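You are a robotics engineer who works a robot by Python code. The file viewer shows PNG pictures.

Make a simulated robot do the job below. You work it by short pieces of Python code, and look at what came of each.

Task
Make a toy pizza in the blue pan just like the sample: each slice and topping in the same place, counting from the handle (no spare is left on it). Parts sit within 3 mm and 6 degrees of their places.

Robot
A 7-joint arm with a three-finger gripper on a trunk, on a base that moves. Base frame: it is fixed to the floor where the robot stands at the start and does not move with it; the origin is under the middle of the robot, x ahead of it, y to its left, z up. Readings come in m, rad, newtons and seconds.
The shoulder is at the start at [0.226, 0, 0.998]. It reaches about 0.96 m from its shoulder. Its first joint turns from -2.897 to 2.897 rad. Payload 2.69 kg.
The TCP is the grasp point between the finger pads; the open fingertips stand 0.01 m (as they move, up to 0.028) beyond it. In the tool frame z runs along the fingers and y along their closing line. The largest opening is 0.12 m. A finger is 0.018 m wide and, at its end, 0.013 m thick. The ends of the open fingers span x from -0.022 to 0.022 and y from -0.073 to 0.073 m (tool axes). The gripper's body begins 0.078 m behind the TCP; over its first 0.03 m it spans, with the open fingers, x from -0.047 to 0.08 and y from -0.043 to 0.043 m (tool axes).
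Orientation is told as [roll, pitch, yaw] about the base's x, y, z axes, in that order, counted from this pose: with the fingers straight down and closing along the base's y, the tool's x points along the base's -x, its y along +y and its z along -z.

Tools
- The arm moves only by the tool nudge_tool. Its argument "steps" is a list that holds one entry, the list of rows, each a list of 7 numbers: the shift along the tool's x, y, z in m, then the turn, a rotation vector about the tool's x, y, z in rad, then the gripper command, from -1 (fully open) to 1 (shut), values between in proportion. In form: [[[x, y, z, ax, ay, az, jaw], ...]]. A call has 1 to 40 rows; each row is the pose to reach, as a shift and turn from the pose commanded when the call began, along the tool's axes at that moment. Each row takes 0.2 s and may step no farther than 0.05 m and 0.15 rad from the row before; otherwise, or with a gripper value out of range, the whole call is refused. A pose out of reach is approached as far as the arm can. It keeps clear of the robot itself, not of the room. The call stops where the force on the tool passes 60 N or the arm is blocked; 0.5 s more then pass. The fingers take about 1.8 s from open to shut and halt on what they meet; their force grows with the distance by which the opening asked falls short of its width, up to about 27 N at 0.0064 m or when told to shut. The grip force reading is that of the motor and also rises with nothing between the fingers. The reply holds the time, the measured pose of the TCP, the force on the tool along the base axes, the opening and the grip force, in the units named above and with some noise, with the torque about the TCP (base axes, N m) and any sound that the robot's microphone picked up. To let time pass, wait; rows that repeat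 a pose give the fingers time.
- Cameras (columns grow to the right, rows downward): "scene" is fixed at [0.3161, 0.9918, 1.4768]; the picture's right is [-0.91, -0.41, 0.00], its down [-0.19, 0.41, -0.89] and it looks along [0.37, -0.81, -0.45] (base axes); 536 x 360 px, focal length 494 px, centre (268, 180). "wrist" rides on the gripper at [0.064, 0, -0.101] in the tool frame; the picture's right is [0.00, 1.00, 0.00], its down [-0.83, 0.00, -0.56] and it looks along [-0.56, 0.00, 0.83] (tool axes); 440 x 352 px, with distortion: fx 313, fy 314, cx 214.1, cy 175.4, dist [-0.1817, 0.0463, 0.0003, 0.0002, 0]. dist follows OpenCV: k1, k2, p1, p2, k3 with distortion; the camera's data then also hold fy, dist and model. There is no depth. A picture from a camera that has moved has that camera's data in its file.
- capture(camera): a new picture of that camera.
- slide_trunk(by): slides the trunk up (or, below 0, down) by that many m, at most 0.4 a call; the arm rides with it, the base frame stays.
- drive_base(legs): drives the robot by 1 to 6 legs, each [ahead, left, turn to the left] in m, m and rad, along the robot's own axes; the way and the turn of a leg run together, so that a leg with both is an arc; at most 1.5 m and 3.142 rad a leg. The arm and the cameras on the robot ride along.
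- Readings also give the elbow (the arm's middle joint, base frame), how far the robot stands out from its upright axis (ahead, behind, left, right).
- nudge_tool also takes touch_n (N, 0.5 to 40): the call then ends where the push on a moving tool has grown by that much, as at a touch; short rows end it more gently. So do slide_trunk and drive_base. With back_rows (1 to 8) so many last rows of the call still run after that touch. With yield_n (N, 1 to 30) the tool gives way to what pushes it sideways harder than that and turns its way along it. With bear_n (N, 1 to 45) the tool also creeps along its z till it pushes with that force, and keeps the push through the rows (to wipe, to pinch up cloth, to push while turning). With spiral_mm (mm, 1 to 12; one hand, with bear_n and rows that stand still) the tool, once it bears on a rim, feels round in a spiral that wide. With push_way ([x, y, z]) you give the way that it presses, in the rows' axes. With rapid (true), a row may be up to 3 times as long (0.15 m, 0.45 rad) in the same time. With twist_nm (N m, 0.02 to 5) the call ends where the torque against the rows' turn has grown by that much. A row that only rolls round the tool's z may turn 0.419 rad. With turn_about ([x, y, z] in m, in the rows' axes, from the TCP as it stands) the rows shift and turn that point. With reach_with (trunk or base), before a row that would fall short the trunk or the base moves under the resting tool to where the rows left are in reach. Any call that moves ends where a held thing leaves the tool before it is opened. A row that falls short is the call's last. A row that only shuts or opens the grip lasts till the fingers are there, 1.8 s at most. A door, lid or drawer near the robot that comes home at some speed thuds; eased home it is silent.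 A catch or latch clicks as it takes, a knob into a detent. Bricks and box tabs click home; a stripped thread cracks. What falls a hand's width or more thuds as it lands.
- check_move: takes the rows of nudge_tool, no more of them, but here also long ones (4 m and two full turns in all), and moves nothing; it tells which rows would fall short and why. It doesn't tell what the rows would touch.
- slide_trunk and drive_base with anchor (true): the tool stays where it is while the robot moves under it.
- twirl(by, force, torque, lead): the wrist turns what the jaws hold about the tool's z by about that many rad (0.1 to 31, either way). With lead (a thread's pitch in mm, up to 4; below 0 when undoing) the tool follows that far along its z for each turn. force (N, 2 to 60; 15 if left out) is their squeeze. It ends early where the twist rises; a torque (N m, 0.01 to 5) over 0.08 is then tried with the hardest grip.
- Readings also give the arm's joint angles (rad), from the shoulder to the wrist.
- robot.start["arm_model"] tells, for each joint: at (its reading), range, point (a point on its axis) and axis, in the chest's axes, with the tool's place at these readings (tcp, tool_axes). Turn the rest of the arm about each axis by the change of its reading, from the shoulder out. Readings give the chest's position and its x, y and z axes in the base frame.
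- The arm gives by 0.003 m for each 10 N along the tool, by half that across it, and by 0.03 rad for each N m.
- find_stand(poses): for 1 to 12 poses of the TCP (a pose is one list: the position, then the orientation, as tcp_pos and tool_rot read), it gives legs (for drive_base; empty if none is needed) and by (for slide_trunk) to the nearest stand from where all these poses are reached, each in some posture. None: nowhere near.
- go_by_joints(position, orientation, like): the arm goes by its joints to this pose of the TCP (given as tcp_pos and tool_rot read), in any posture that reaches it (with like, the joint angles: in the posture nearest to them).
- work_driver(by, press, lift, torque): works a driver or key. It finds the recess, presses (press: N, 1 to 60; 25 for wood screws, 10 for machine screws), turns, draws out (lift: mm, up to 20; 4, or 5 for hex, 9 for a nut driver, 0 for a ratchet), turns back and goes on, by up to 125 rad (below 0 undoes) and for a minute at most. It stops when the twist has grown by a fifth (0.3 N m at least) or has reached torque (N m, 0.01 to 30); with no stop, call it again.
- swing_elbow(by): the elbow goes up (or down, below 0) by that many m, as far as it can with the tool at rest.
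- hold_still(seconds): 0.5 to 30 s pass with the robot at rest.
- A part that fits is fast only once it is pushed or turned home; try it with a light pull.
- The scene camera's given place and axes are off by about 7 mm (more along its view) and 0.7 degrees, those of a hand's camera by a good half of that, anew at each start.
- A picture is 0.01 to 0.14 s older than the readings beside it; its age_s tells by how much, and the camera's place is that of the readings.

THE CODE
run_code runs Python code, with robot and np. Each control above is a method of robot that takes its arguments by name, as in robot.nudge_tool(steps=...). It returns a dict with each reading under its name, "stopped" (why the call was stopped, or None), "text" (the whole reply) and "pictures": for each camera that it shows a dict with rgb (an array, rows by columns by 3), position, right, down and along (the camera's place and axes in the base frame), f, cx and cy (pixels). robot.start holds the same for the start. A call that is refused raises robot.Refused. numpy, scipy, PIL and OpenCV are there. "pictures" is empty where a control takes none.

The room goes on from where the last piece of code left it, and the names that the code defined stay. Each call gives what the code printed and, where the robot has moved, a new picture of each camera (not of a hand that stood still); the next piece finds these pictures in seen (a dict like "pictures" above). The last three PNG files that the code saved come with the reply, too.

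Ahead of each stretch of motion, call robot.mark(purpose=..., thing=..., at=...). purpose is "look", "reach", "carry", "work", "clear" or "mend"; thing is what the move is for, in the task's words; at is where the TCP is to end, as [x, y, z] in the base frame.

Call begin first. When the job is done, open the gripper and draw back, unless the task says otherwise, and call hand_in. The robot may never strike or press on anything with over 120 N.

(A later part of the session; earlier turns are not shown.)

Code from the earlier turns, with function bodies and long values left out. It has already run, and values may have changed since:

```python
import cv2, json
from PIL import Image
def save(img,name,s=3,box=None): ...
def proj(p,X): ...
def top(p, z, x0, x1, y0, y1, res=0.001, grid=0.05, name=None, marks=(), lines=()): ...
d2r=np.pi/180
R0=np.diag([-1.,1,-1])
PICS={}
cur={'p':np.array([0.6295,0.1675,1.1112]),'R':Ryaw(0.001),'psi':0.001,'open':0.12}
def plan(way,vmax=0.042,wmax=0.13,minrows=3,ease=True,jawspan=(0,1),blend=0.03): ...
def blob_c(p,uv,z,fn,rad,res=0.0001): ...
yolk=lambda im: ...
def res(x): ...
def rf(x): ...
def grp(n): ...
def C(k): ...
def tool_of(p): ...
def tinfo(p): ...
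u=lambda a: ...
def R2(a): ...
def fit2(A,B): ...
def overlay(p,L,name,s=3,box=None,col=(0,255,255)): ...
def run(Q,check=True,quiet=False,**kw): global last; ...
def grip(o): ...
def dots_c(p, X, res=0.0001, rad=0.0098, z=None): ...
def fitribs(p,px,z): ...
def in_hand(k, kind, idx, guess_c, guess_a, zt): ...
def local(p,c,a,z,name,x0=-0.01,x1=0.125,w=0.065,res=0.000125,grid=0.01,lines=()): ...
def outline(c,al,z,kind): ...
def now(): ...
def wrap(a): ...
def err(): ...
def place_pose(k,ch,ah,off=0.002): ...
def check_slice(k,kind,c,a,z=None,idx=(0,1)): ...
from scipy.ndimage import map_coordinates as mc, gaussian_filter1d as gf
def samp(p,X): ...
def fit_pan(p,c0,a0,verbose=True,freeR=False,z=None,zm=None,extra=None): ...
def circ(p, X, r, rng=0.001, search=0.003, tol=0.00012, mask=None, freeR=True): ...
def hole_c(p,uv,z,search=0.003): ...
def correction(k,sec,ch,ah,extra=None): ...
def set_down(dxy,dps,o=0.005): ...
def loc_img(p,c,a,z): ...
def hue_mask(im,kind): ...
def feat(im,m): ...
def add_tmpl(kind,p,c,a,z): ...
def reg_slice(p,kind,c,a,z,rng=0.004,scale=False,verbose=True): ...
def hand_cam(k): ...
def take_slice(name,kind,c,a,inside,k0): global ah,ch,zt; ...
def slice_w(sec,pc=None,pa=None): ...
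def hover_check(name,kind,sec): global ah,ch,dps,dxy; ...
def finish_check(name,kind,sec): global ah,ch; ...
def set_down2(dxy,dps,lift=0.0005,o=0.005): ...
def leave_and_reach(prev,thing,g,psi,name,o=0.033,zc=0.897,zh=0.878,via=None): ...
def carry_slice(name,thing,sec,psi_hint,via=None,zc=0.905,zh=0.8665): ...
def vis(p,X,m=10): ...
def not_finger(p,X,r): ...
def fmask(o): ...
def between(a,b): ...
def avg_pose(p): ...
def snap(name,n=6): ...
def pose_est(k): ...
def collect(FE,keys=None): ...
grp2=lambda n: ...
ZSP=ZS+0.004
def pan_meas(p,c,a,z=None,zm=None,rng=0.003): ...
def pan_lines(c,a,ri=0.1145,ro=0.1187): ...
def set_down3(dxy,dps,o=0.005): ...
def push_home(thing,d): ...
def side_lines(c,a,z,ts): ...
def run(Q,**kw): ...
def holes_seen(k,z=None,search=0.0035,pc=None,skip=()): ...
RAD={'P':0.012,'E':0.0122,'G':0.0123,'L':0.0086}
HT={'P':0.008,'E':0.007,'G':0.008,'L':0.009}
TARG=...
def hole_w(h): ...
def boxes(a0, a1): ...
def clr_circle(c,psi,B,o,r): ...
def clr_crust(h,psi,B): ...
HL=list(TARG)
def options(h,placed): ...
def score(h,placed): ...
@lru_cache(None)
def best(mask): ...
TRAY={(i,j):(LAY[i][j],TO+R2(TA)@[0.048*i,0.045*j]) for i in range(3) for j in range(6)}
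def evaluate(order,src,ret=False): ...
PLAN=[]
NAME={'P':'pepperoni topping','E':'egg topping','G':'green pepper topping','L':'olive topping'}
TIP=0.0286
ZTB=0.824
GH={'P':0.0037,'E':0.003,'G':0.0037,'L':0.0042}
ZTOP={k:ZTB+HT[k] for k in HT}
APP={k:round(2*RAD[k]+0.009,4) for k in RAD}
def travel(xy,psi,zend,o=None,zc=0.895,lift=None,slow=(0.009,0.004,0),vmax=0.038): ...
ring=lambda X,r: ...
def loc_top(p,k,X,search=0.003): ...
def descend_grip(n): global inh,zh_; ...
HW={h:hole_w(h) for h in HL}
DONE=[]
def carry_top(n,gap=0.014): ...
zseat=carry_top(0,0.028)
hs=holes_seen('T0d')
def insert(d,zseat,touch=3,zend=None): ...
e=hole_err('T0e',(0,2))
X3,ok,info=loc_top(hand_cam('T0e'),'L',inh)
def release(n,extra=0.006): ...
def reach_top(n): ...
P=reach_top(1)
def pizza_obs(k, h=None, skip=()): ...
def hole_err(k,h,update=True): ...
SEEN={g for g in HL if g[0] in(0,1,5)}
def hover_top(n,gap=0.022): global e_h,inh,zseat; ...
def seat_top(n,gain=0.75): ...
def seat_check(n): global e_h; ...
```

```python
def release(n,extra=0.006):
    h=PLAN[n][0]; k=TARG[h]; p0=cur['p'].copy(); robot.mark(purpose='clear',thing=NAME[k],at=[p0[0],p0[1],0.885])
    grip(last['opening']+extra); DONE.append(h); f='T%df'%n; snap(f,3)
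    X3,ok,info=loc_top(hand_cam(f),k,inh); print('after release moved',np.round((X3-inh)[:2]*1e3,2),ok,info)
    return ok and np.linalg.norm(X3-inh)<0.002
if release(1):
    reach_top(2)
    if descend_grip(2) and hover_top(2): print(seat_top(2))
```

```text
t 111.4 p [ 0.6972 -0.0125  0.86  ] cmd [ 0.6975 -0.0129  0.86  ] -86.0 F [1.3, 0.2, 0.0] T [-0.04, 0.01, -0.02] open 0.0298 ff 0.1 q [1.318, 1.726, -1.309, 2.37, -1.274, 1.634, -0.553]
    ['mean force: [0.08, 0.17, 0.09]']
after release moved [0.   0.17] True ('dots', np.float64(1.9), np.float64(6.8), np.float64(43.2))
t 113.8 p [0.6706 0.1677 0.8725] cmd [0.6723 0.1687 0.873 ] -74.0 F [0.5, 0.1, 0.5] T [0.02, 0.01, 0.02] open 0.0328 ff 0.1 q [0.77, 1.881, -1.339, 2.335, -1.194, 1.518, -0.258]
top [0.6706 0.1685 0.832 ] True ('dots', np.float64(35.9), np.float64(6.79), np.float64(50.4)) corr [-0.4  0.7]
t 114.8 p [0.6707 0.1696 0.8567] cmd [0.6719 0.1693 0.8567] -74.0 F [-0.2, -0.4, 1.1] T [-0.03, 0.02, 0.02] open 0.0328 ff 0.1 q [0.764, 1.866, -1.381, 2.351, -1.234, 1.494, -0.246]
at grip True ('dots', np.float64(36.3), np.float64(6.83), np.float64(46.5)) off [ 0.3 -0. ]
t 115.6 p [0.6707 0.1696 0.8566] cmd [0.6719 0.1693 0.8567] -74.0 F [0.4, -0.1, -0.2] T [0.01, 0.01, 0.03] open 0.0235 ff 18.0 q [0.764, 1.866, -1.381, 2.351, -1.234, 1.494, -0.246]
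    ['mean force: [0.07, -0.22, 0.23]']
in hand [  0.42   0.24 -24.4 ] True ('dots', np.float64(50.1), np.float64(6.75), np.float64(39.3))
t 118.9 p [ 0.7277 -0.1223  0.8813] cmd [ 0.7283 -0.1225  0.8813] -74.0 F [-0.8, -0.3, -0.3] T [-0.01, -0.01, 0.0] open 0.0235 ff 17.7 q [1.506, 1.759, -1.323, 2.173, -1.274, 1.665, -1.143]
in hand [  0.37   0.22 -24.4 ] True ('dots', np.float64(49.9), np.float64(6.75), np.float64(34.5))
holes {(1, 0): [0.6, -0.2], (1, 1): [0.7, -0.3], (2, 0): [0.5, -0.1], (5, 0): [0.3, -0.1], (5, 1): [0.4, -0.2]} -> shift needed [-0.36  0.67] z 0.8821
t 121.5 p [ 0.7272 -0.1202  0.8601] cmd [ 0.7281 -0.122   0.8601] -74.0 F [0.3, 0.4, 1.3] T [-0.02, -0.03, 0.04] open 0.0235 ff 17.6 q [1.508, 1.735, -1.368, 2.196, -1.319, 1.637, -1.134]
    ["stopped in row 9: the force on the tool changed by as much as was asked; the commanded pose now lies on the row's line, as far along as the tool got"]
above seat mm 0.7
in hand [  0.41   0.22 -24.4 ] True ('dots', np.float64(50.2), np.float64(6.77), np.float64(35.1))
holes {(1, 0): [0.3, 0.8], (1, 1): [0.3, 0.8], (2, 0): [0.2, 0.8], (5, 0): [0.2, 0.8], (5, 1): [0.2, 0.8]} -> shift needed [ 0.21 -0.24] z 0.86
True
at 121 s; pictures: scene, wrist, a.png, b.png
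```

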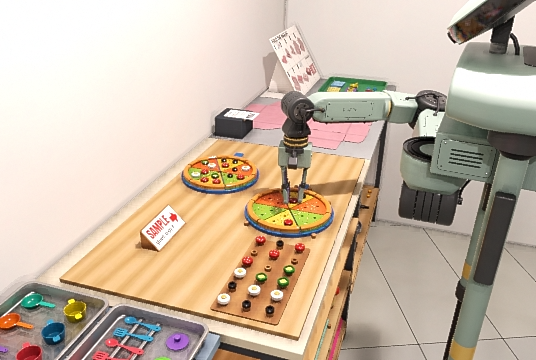

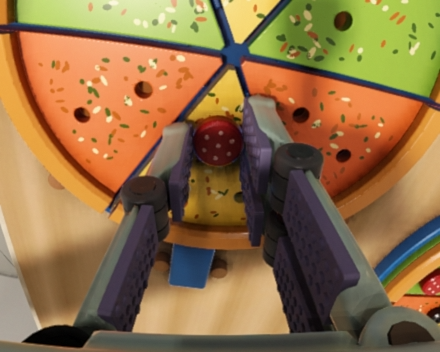

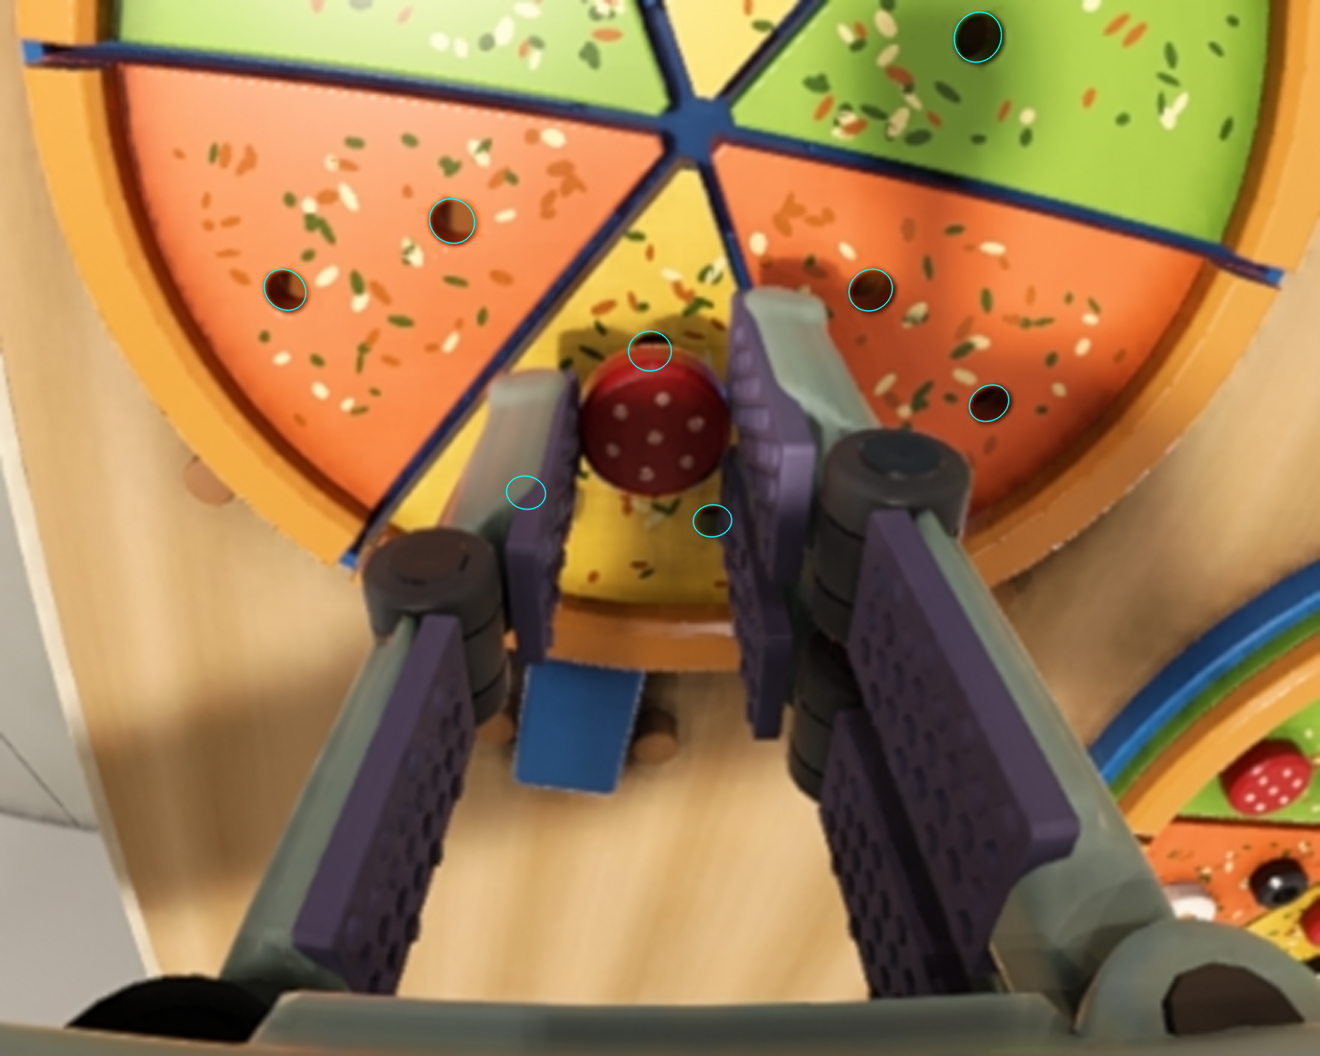

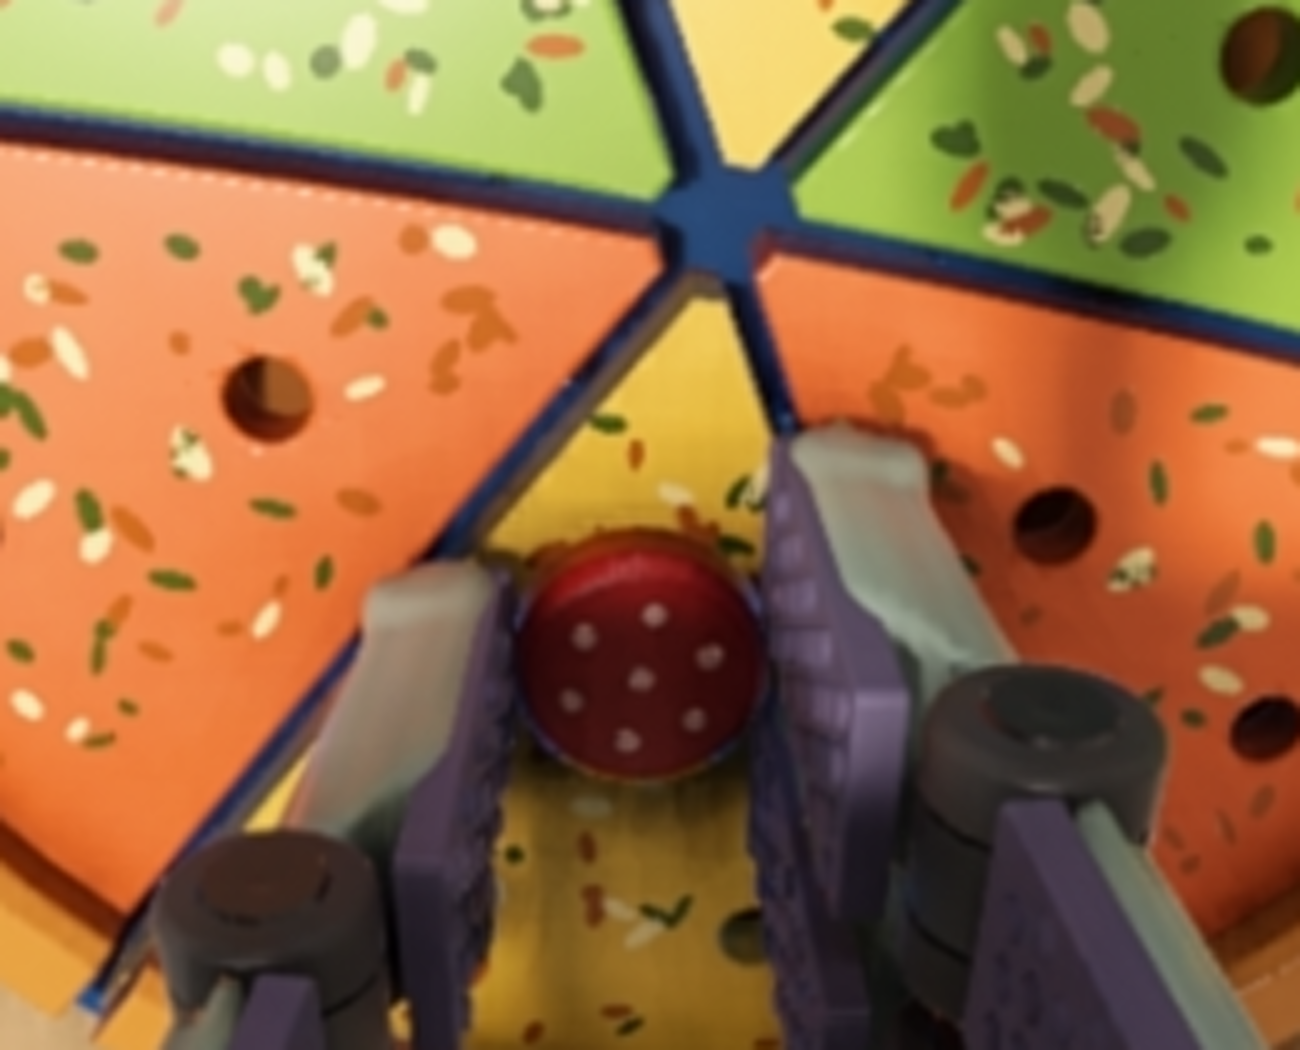

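```python
top(C('G2a'),ZSP,0.96,1.04,-0.24,-0.16,0.00008,grid=0.005,name='c.png')
if release(2):
    reach_top(3)
    if descend_grip(3) and hover_top(3): print(seat_top(3))
```

```text
t 122.0 p [ 0.7272 -0.1202  0.86  ] cmd [ 0.7281 -0.122   0.8601] -74.0 F [0.5, 0.0, -0.7] T [0.02, -0.02, -0.01] open 0.0296 ff 0.0 q [1.508, 1.735, -1.368, 2.196, -1.319, 1.637, -1.133]
    ['mean force: [-0.06, 0.03, 0.11]']
after release moved [-0.05  0.05] True ('dots', np.float64(49.8), np.float64(6.86), np.float64(40.9))
t 124.9 p [0.6769 0.1248 0.8718] cmd [0.677  0.1239 0.873 ] -28.0 F [-0.3, 0.4, -0.3] T [-0.04, -0.01, 0.02] open 0.0329 ff 0.0 q [0.909, 1.819, -1.306, 2.374, -1.211, 1.571, -1.154]
top [0.6757 0.124  0.832 ] True ('dots', np.float64(36.2), np.float64(6.78), np.float64(59.4)) corr [-0.7 -0.2]
t 125.8 p [0.6744 0.1235 0.857 ] cmd [0.6764 0.1238 0.857 ] -28.0 F [1.2, -0.2, 0.0] T [0.0, 0.03, -0.05] open 0.0329 ff 0.0 q [0.909, 1.803, -1.346, 2.391, -1.253, 1.55, -1.145]
at grip True ('dots', np.float64(35.8), np.float64(6.9), np.float64(44.5)) off [0.2 0. ]
t 127.0 p [0.6744 0.1234 0.8571] cmd [0.6764 0.1238 0.857 ] -28.0 F [-0.7, 0.3, -0.6] T [0.01, 0.0, -0.01] open 0.0233 ff 15.6 q [0.909, 1.803, -1.346, 2.391, -1.251, 1.55, -1.145]
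    ['mean force: [-0.22, -0.29, 0.25]']
in hand [ -0.04   0.23 -24.96] True ('dots', np.float64(4.4), np.float64(6.83), np.float64(37.5))
t 129.7 p [ 0.6469 -0.0693  0.8813] cmd [ 0.6476 -0.0683  0.8819] -28.0 F [0.4, -1.0, 0.2] T [0.0, 0.0, 0.0] open 0.0233 ff 14.7 q [1.587, 1.735, -1.206, 2.459, -1.185, 1.663, -1.728]
in hand [ -0.07   0.24 -24.96] True ('dots', np.float64(4.3), np.float64(6.78), np.float64(44.1))
holes {(3, 2): [1.0, -0.5]} -> shift needed [ 0.14 -0.35] z 0.8816
t 131.9 p [ 0.646  -0.0687  0.8622] cmd [ 0.6477 -0.0686  0.8622] -28.0 F [-0.5, -0.2, 0.2] T [0.02, 0.01, 0.01] open 0.0233 ff 15.9 q [1.588, 1.712, -1.26, 2.48, -1.241, 1.642, -1.723]
    ["stopped in row 9: the force on the tool changed by as much as was asked; the commanded pose now lies on the row's line, as far along as the tool got"]
above seat mm 2.3
in hand [ -0.04   0.25 -24.96] True ('dots', np.float64(4.3), np.float64(6.78), np.float64(44.6))
holes {(3, 2): [-0.8, -0.6]} -> shift needed [-0.96 -0.09] z 0.8622
False
at 132 s; pictures: scene, wrist, c.png, a.png, b.png
```

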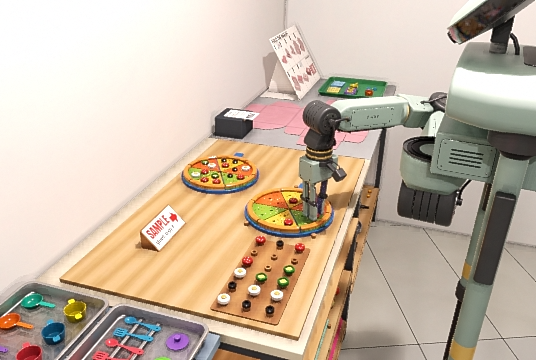

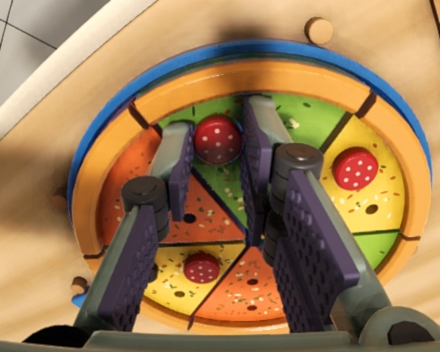

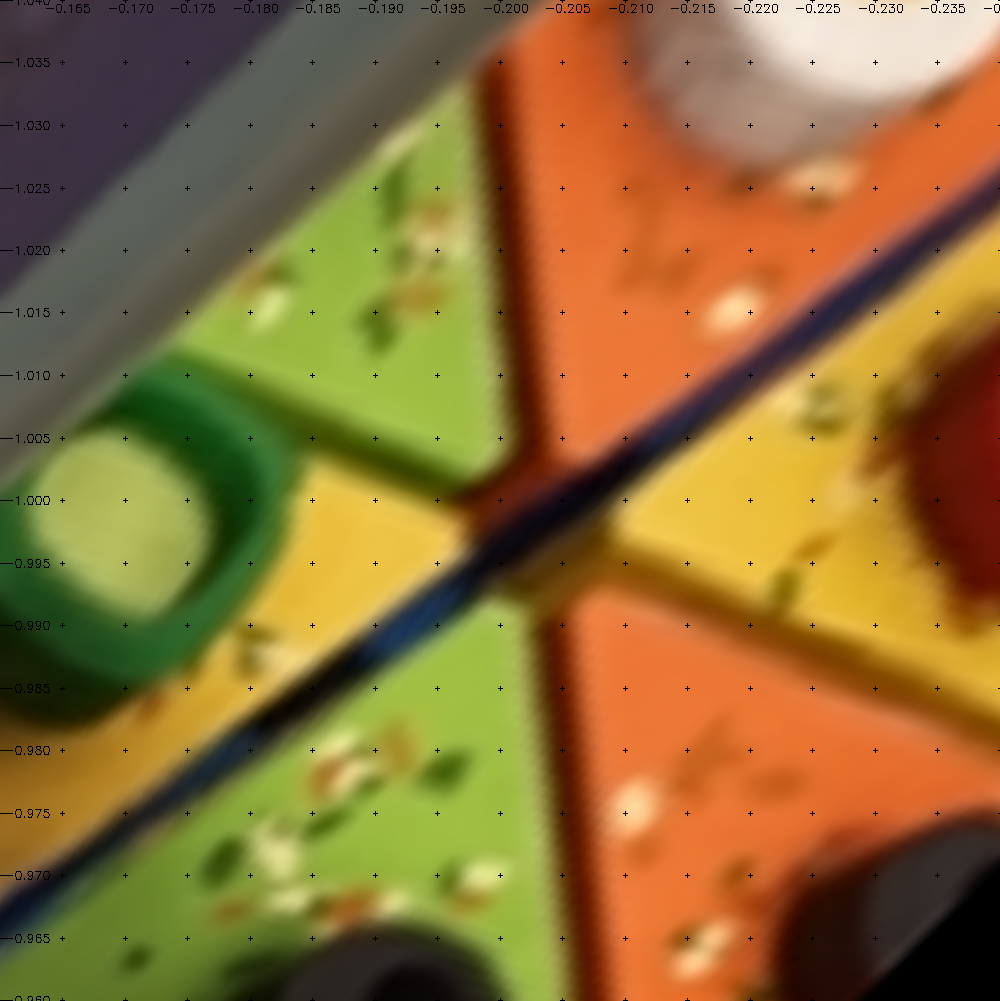

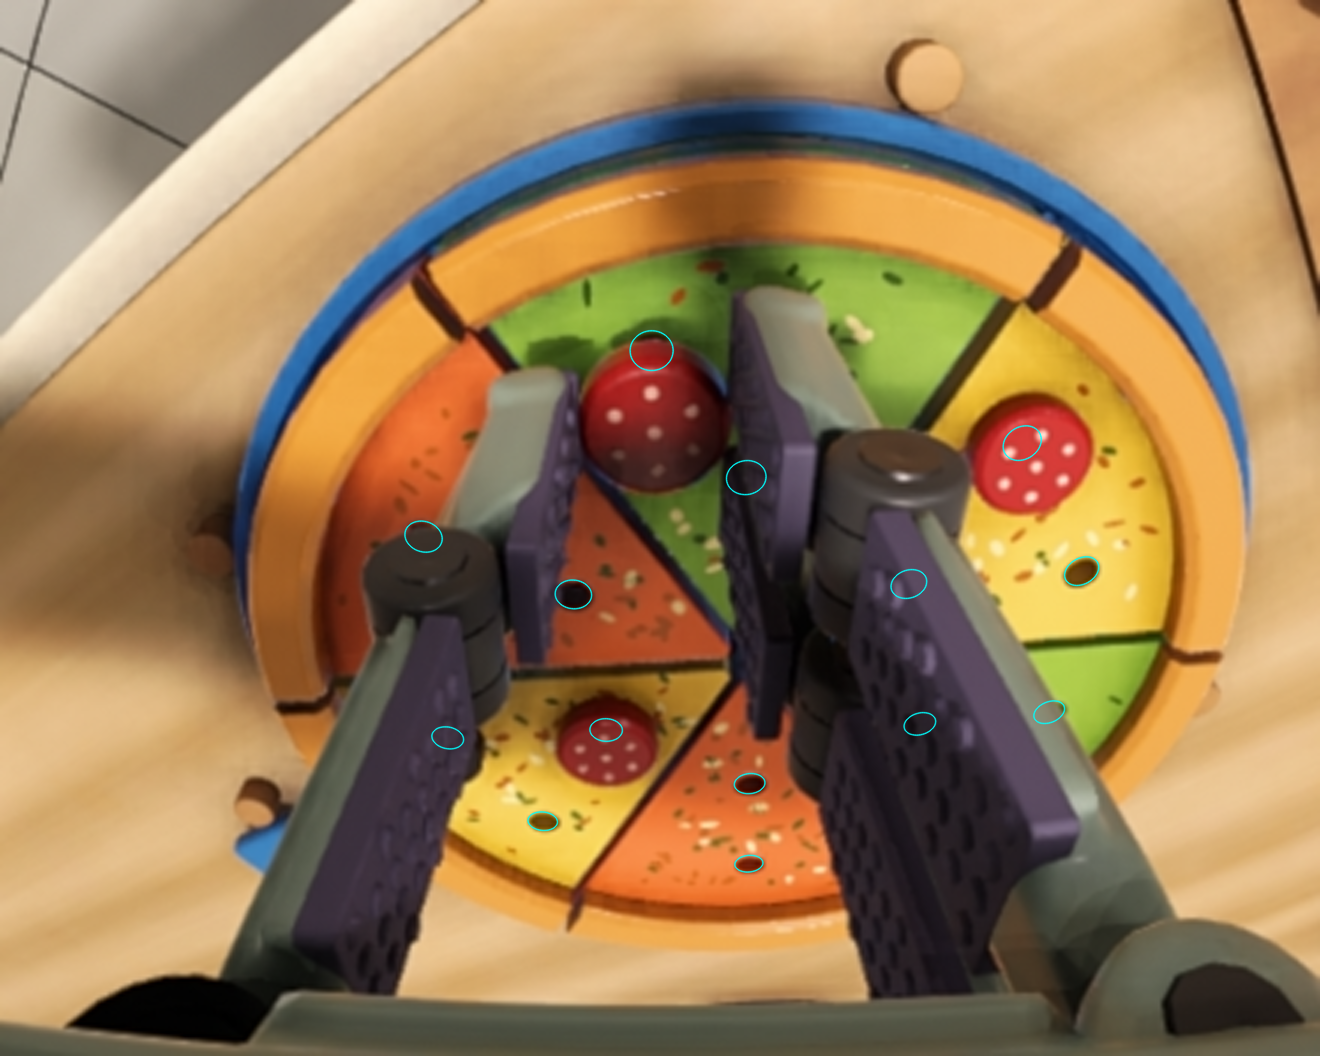

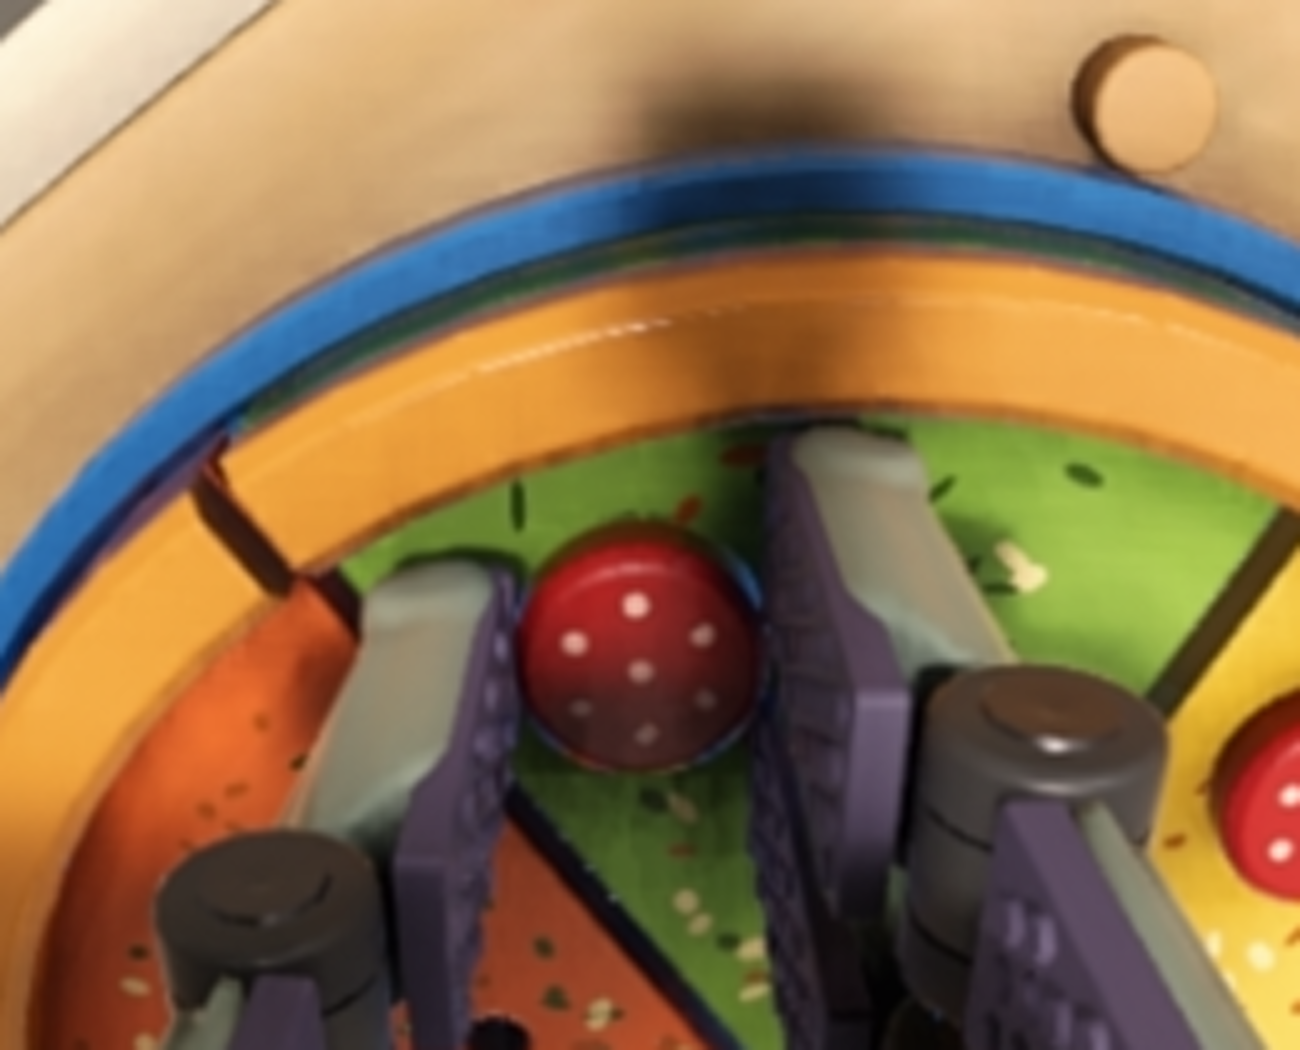

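```python
import inspect
print(release(3))
im=np.hstack([cv2.resize(PICS[k]['rgb'][10:220,90:350],None,fx=3,fy=3,interpolation=cv2.INTER_CUBIC) for k in('T3e','T3f')])
Image.fromarray(im).save('a.png')
print(GH,APP,ZTOP,NAME)
for k in ['T3e','T3f','T2e','T2f','T1e','T1f']:
    o=dots_c(hand_cam(k),inh); print(k,o,pose_est(k))
```

```text
t 132.6 p [ 0.646  -0.0687  0.8621] cmd [ 0.6477 -0.0686  0.8622] -28.0 F [-0.3, 0.0, -0.8] T [0.05, 0.01, -0.01] open 0.0294 ff 0.0 q [1.588, 1.712, -1.26, 2.48, -1.241, 1.642, -1.723]
    ['mean force: [-0.12, 0.33, 0.1]']
after release moved [-1.6  0.1] True ('dots', np.float64(3.4), np.float64(6.71), np.float64(53.2))
True
{'P': 0.0037, 'E': 0.003, 'G': 0.0037, 'L': 0.0042} {'P': 0.033, 'E': 0.0334, 'G': 0.0336, 'L': 0.0262} {'P': 0.832, 'E': 0.831, 'G': 0.832, 'L': 0.833} {'P': 'pepperoni topping', 'E': 'egg topping', 'G': 'green pepper topping', 'L': 'olive topping'}
T3e (array([-0.    ,  0.0002, -0.025 ]), array([217.684 , 143.8646]), np.float64(4.3), np.float64(6.78), np.float64(44.6)) [ 0.6463 -0.0689  0.8622]
T3f (array([-0.0017,  0.0003, -0.025 ]), array([217.9151, 140.7399]), np.float64(3.4), np.float64(6.71), np.float64(53.2)) [ 0.6463 -0.0689  0.8621]
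T2e (array([ 0.0007,  0.0002, -0.025 ]), array([217.6534, 145.3137]), np.float64(49.9), np.float64(6.8), np.float64(35.2)) [ 0.7271 -0.1215  0.86  ]
T2f (array([ 0.0006,  0.0003, -0.025 ]), array([217.7359, 145.1488]), np.float64(49.7), np.float64(6.87), np.float64(41.0)) [ 0.7271 -0.1215  0.8599]
T1e (array([-0.0003,  0.0001, -0.025 ]), array([217.3498, 143.2899]), np.float64(2.1), np.float64(6.88), np.float64(38.8)) [ 0.6965 -0.0125  0.8604]
T1f (array([-0.0003,  0.0003, -0.025 ]), array([217.6969, 143.3327]), np.float64(1.8), np.float64(6.85), np.float64(43.4)) [ 0.6965 -0.0125  0.8604]
at 133 s; pictures: scene, wrist, a.png
```

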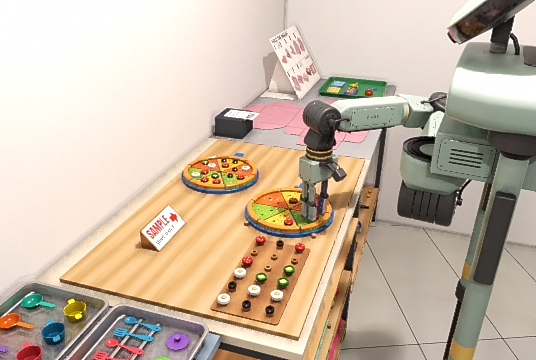

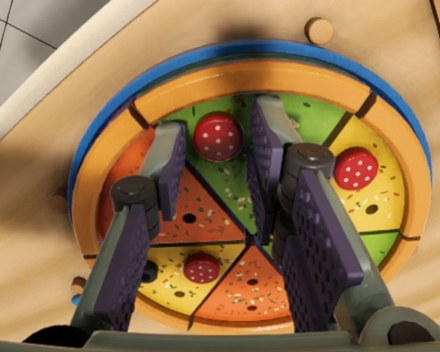

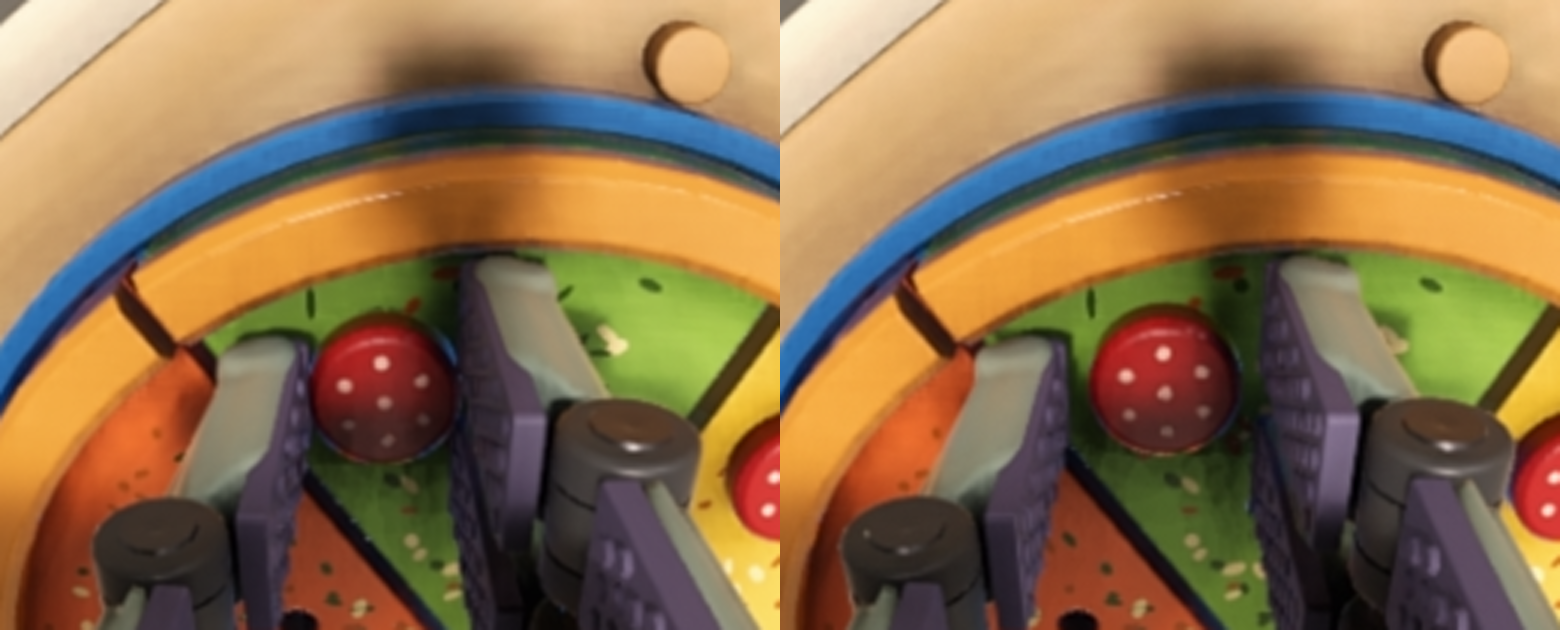

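```python
print({s:(v[0],np.round(v[1],4).tolist()) for s,v in TRAY.items()})
ims=[]
for k in ['T0a','T1a','T2a','T3a']:
    ims.append(cv2.resize(PICS[k]['rgb'],None,fx=2,fy=2,interpolation=cv2.INTER_CUBIC))
Image.fromarray(np.vstack([np.hstack(ims[:2]),np.hstack(ims[2:])])).save('a.png')
rows=[]
for k in ['T0a','T1a','T2a','T3a']:
    p=C(k); p['open']=PICS[k]['open']; r=[]
    for s,v in TRAY.items():
        if v[0] in 'GE':
            X=np.r_[v[1],ZTOP[v[0]]]
            im=top(p,X[2],X[0]-.018,X[0]+.018,X[1]-.018,X[1]+.018,0.00015,grid=0,marks=[X])[:238,:238]
            r.append(im)
    rows.append(np.hstack(r))
Image.fromarray(np.vstack(rows)).save('b.png')
```

```text
{(0, 0): ('P', [0.6328, 0.0741]), (0, 1): ('L', [0.6281, 0.1189]), (0, 2): ('G', [0.6233, 0.1636]), (0, 3): ('G', [0.6186, 0.2084]), (0, 4): ('E', [0.6138, 0.2531]), (0, 5): ('L', [0.609, 0.2979]), (1, 0): ('L', [0.6806, 0.0792]), (1, 1): ('P', [0.6758, 0.1239]), (1, 2): ('P', [0.6711, 0.1687]), (1, 3): ('G', [0.6663, 0.2134]), (1, 4): ('E', [0.6615, 0.2582]), (1, 5): ('L', [0.6568, 0.3029]), (2, 0): ('P', [0.7283, 0.0843]), (2, 1): ('P', [0.7235, 0.129]), (2, 2): ('P', [0.7188, 0.1738]), (2, 3): ('E', [0.714, 0.2185]), (2, 4): ('L', [0.7093, 0.2633]), (2, 5): ('E', [0.7045, 0.308])}
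at 133 s; pictures: a.png, b.png
```

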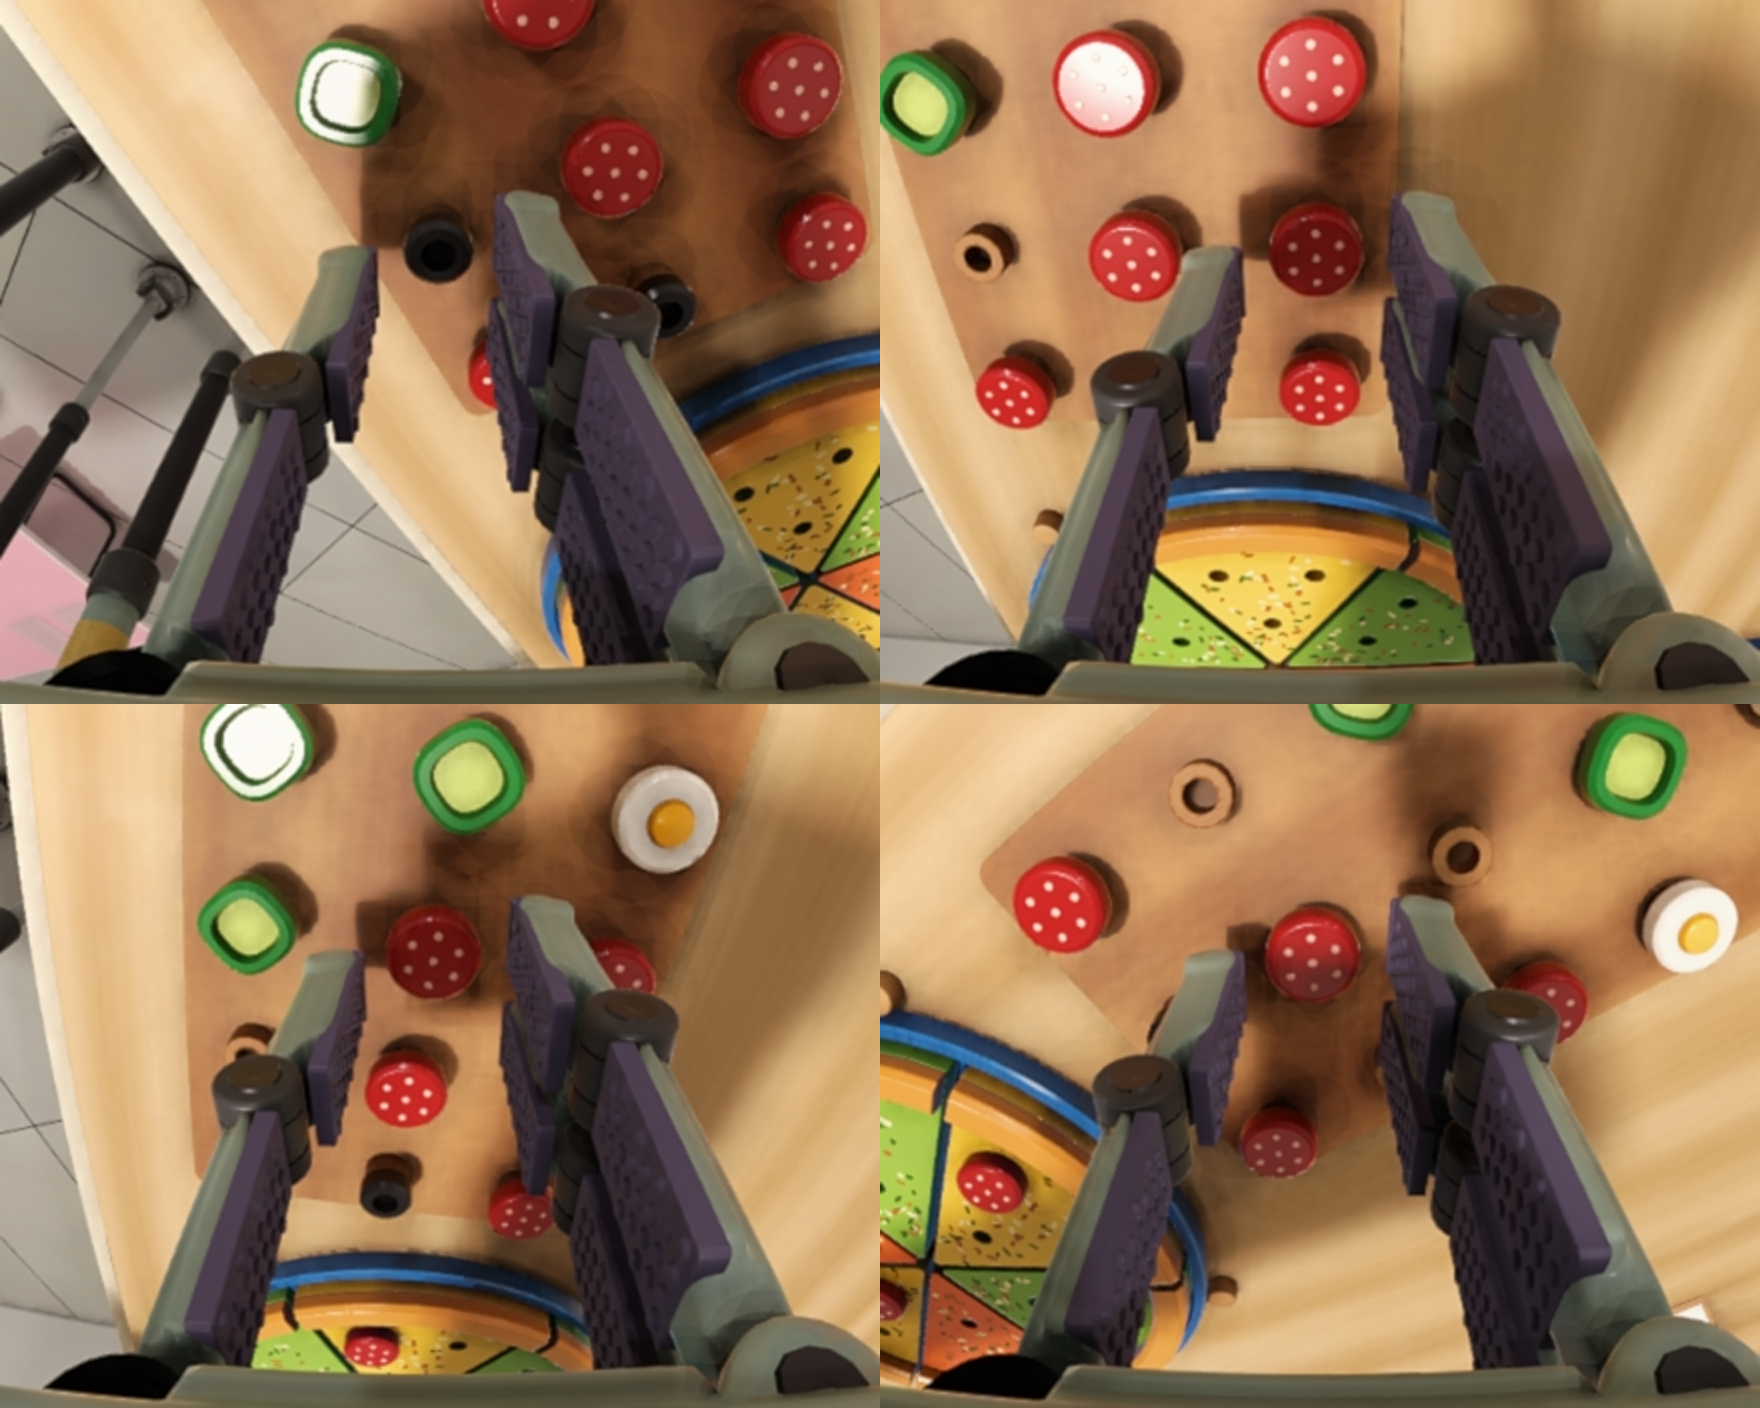

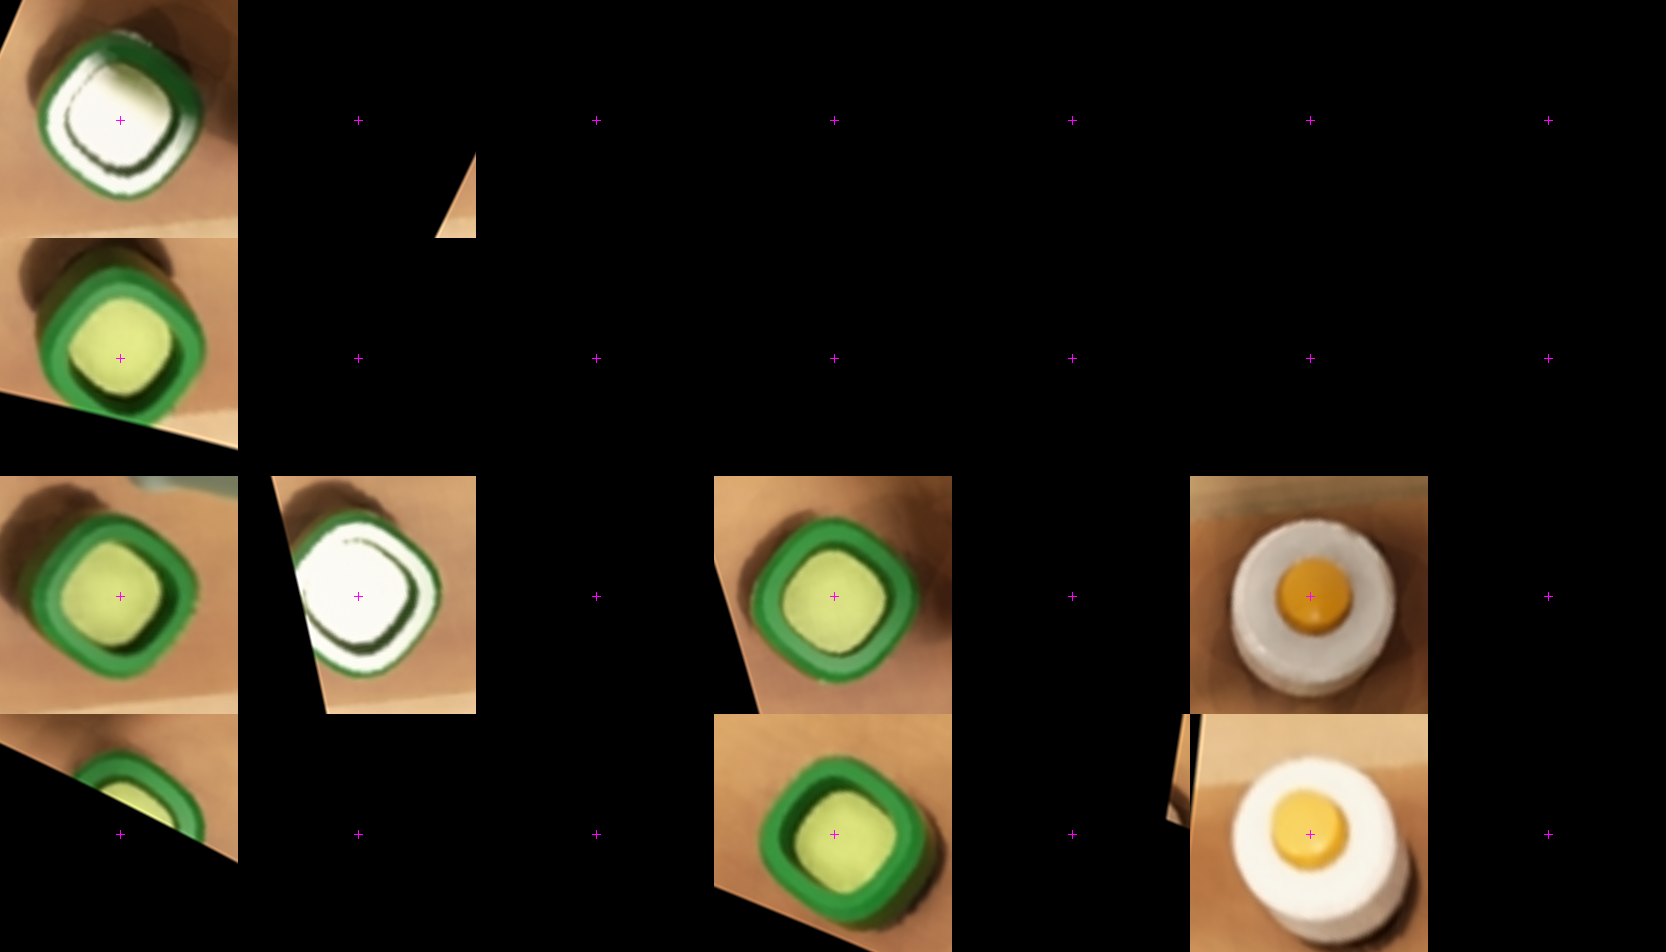

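```python
from scipy.optimize import minimize
SQ=dict(ri=0.0079,ai=0.0005,ro=0.0116,ao=0.0007)
def sq_fit(p,X,search=0.003,free=False,phis=None):
    X=np.array(X,float); res=0.0001; W=0.018
    im=top(p,X[2],X[0]-W,X[0]+W,X[1]-W,X[1]+W,res,grid=0).astype(np.float32)
    im=cv2.GaussianBlur(np.sqrt(im+10),(0,0),2); gy=np.gradient(im,axis=0); gx=np.gradient(im,axis=1)
    G=np.sqrt(np.sqrt((gy**2+gx**2).sum(-1)))
    th=np.linspace(0,2*np.pi,90,endpoint=False)
    def con(v):
        s=(SQ['ri'],SQ['ai'],SQ['ro'],SQ['ao']) if len(v)==3 else v[3:]*1e-3
        return [v[:2]*1e-3+(r+a*np.cos(4*(th-v[2]*0.1)))[:,None]*np.c_[np.cos(th),np.sin(th)] for r,a in(s[:2],s[2:])]
    def sc(v):
        P=np.vstack(con(np.array(v,float))); return -mc(G,[(W-P[:,0])/res,(W-P[:,1])/res],order=1).mean()
    o=np.arange(-search,search+1e-9,0.0003)*1e3
    best=min(([a,b,t] for a in o for b in o for t in (np.arange(0,np.pi/2,0.13) if phis is None else phis)*10),key=sc)
    if free: best=best+[SQ[k]*1e3 for k in('ri','ai','ro','ao')]
    r=minimize(sc,best,method='Nelder-Mead',options=dict(initial_simplex=np.array(best)+np.r_[np.zeros((1,len(best))),np.eye(len(best))*.2],xatol=.003,fatol=1e-5,maxiter=3000))
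    c=np.r_[X[:2]+r.x[:2]*1e-3,X[2]]
    return c,(r.x[2]*0.1/d2r)%90,-r.fun/G.mean(),r.x[3:],[np.c_[np.r_[P,P[:1]]+X[:2],np.full(len(P)+1,X[2])] for P in con(r.x)]
ims=[]
for k,s in [('T2a',(1,3)),('T3a',(1,3)),('T2a',(0,2)),('T0a',(0,2)),('T1a',(0,2))]:
    X=np.r_[TRAY[s][1],ZTOP['G']]; p=C(k); o=sq_fit(p,X,free=True); print(k,s,np.round((o[0]-X)*1e3,2),o[1:4])
    ims.append(top(p,X[2],X[0]-.018,X[0]+.018,X[1]-.018,X[1]+.018,0.0001,grid=0,marks=[o[0]],lines=o[4])[:358,:358])
Image.fromarray(np.hstack(ims)).save('a.png')
ims=[]
for k,s in [('T2a',(2,3)),('T3a',(2,3))]:
    X=np.r_[TRAY[s][1],ZTOP['E']]; p=C(k); o=circ(p,X,0.012); print(k,np.round((o[0]-X)*1e3,2),o[2:], 'cam dir',(p['position']-X)[:2]/(p['position']-X)[2])
    for dz in(0,.001,.002):
        b=blob_c(p,proj(p,X+[0,0,dz])[0],X[2]+dz,yolk,0.0085); print('   yolk',dz,np.round((b[0]-X)*1e3,2),b[2])
    ims.append(top(p,X[2],X[0]-.018,X[0]+.018,X[1]-.018,X[1]+.018,0.0001,grid=0,marks=[o[0]],lines=[ring(o[0],o[2]/2)])[:358,:358])
Image.fromarray(np.hstack(ims)).save('b.png')
```

```text
T2a (1, 3) [-0.67  0.51  0.  ] (np.float64(8.377683446333185), np.float64(2.289881264825286), array([ 7.6692,  0.1891, 11.5718,  0.7055]))
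T3a (1, 3) [-0.93 -1.42  0.  ] (np.float64(5.32430690989358), np.float64(2.6806786690882323), array([ 7.2467,  0.3833, 11.7864,  0.6319]))
T2a (0, 2) [0.18 1.18 0.  ] (np.float64(8.150879367517708), np.float64(2.5029710577469397), array([ 7.2829,  0.3705, 11.8538,  0.5795]))
T0a (0, 2) [0.87 0.37 0.  ] (np.float64(12.996641126742288), np.float64(2.35948964899507), array([ 7.6478,  0.4472, 11.6078,  0.4078]))
T1a (0, 2) [ 1.8  -0.27  0.  ] (np.float64(27.417475959936528), np.float64(2.6354650332542966), array([ 7.1615,  0.0521, 11.5806,  0.623 ]))
T2a [-0.73 -0.48  0.  ] (np.float64(0.024519904810226097), np.float64(0.875)) cam dir [-0.4409  0.1054]
   yolk 0 [ 0.01 -0.65  0.  ] 0.01227127684191178
   yolk 0.001 [-0.43 -0.54  1.  ] 0.012186359594204926
   yolk 0.002 [-0.87 -0.43  2.  ] 0.012101258913240523
T3a [-0.71 -0.6   0.  ] (np.float64(0.02442400799264261), np.float64(1.0)) cam dir [-0.6893 -0.4393]
   yolk 0 [0.53 0.16 0.  ] 0.012005767321936565
   yolk 0.001 [-0.16 -0.28  1.  ] 0.011922532500332966
   yolk 0.002 [-0.86 -0.72  2.  ] 0.011839569307291655
at 133 s; pictures: a.png, b.png
```

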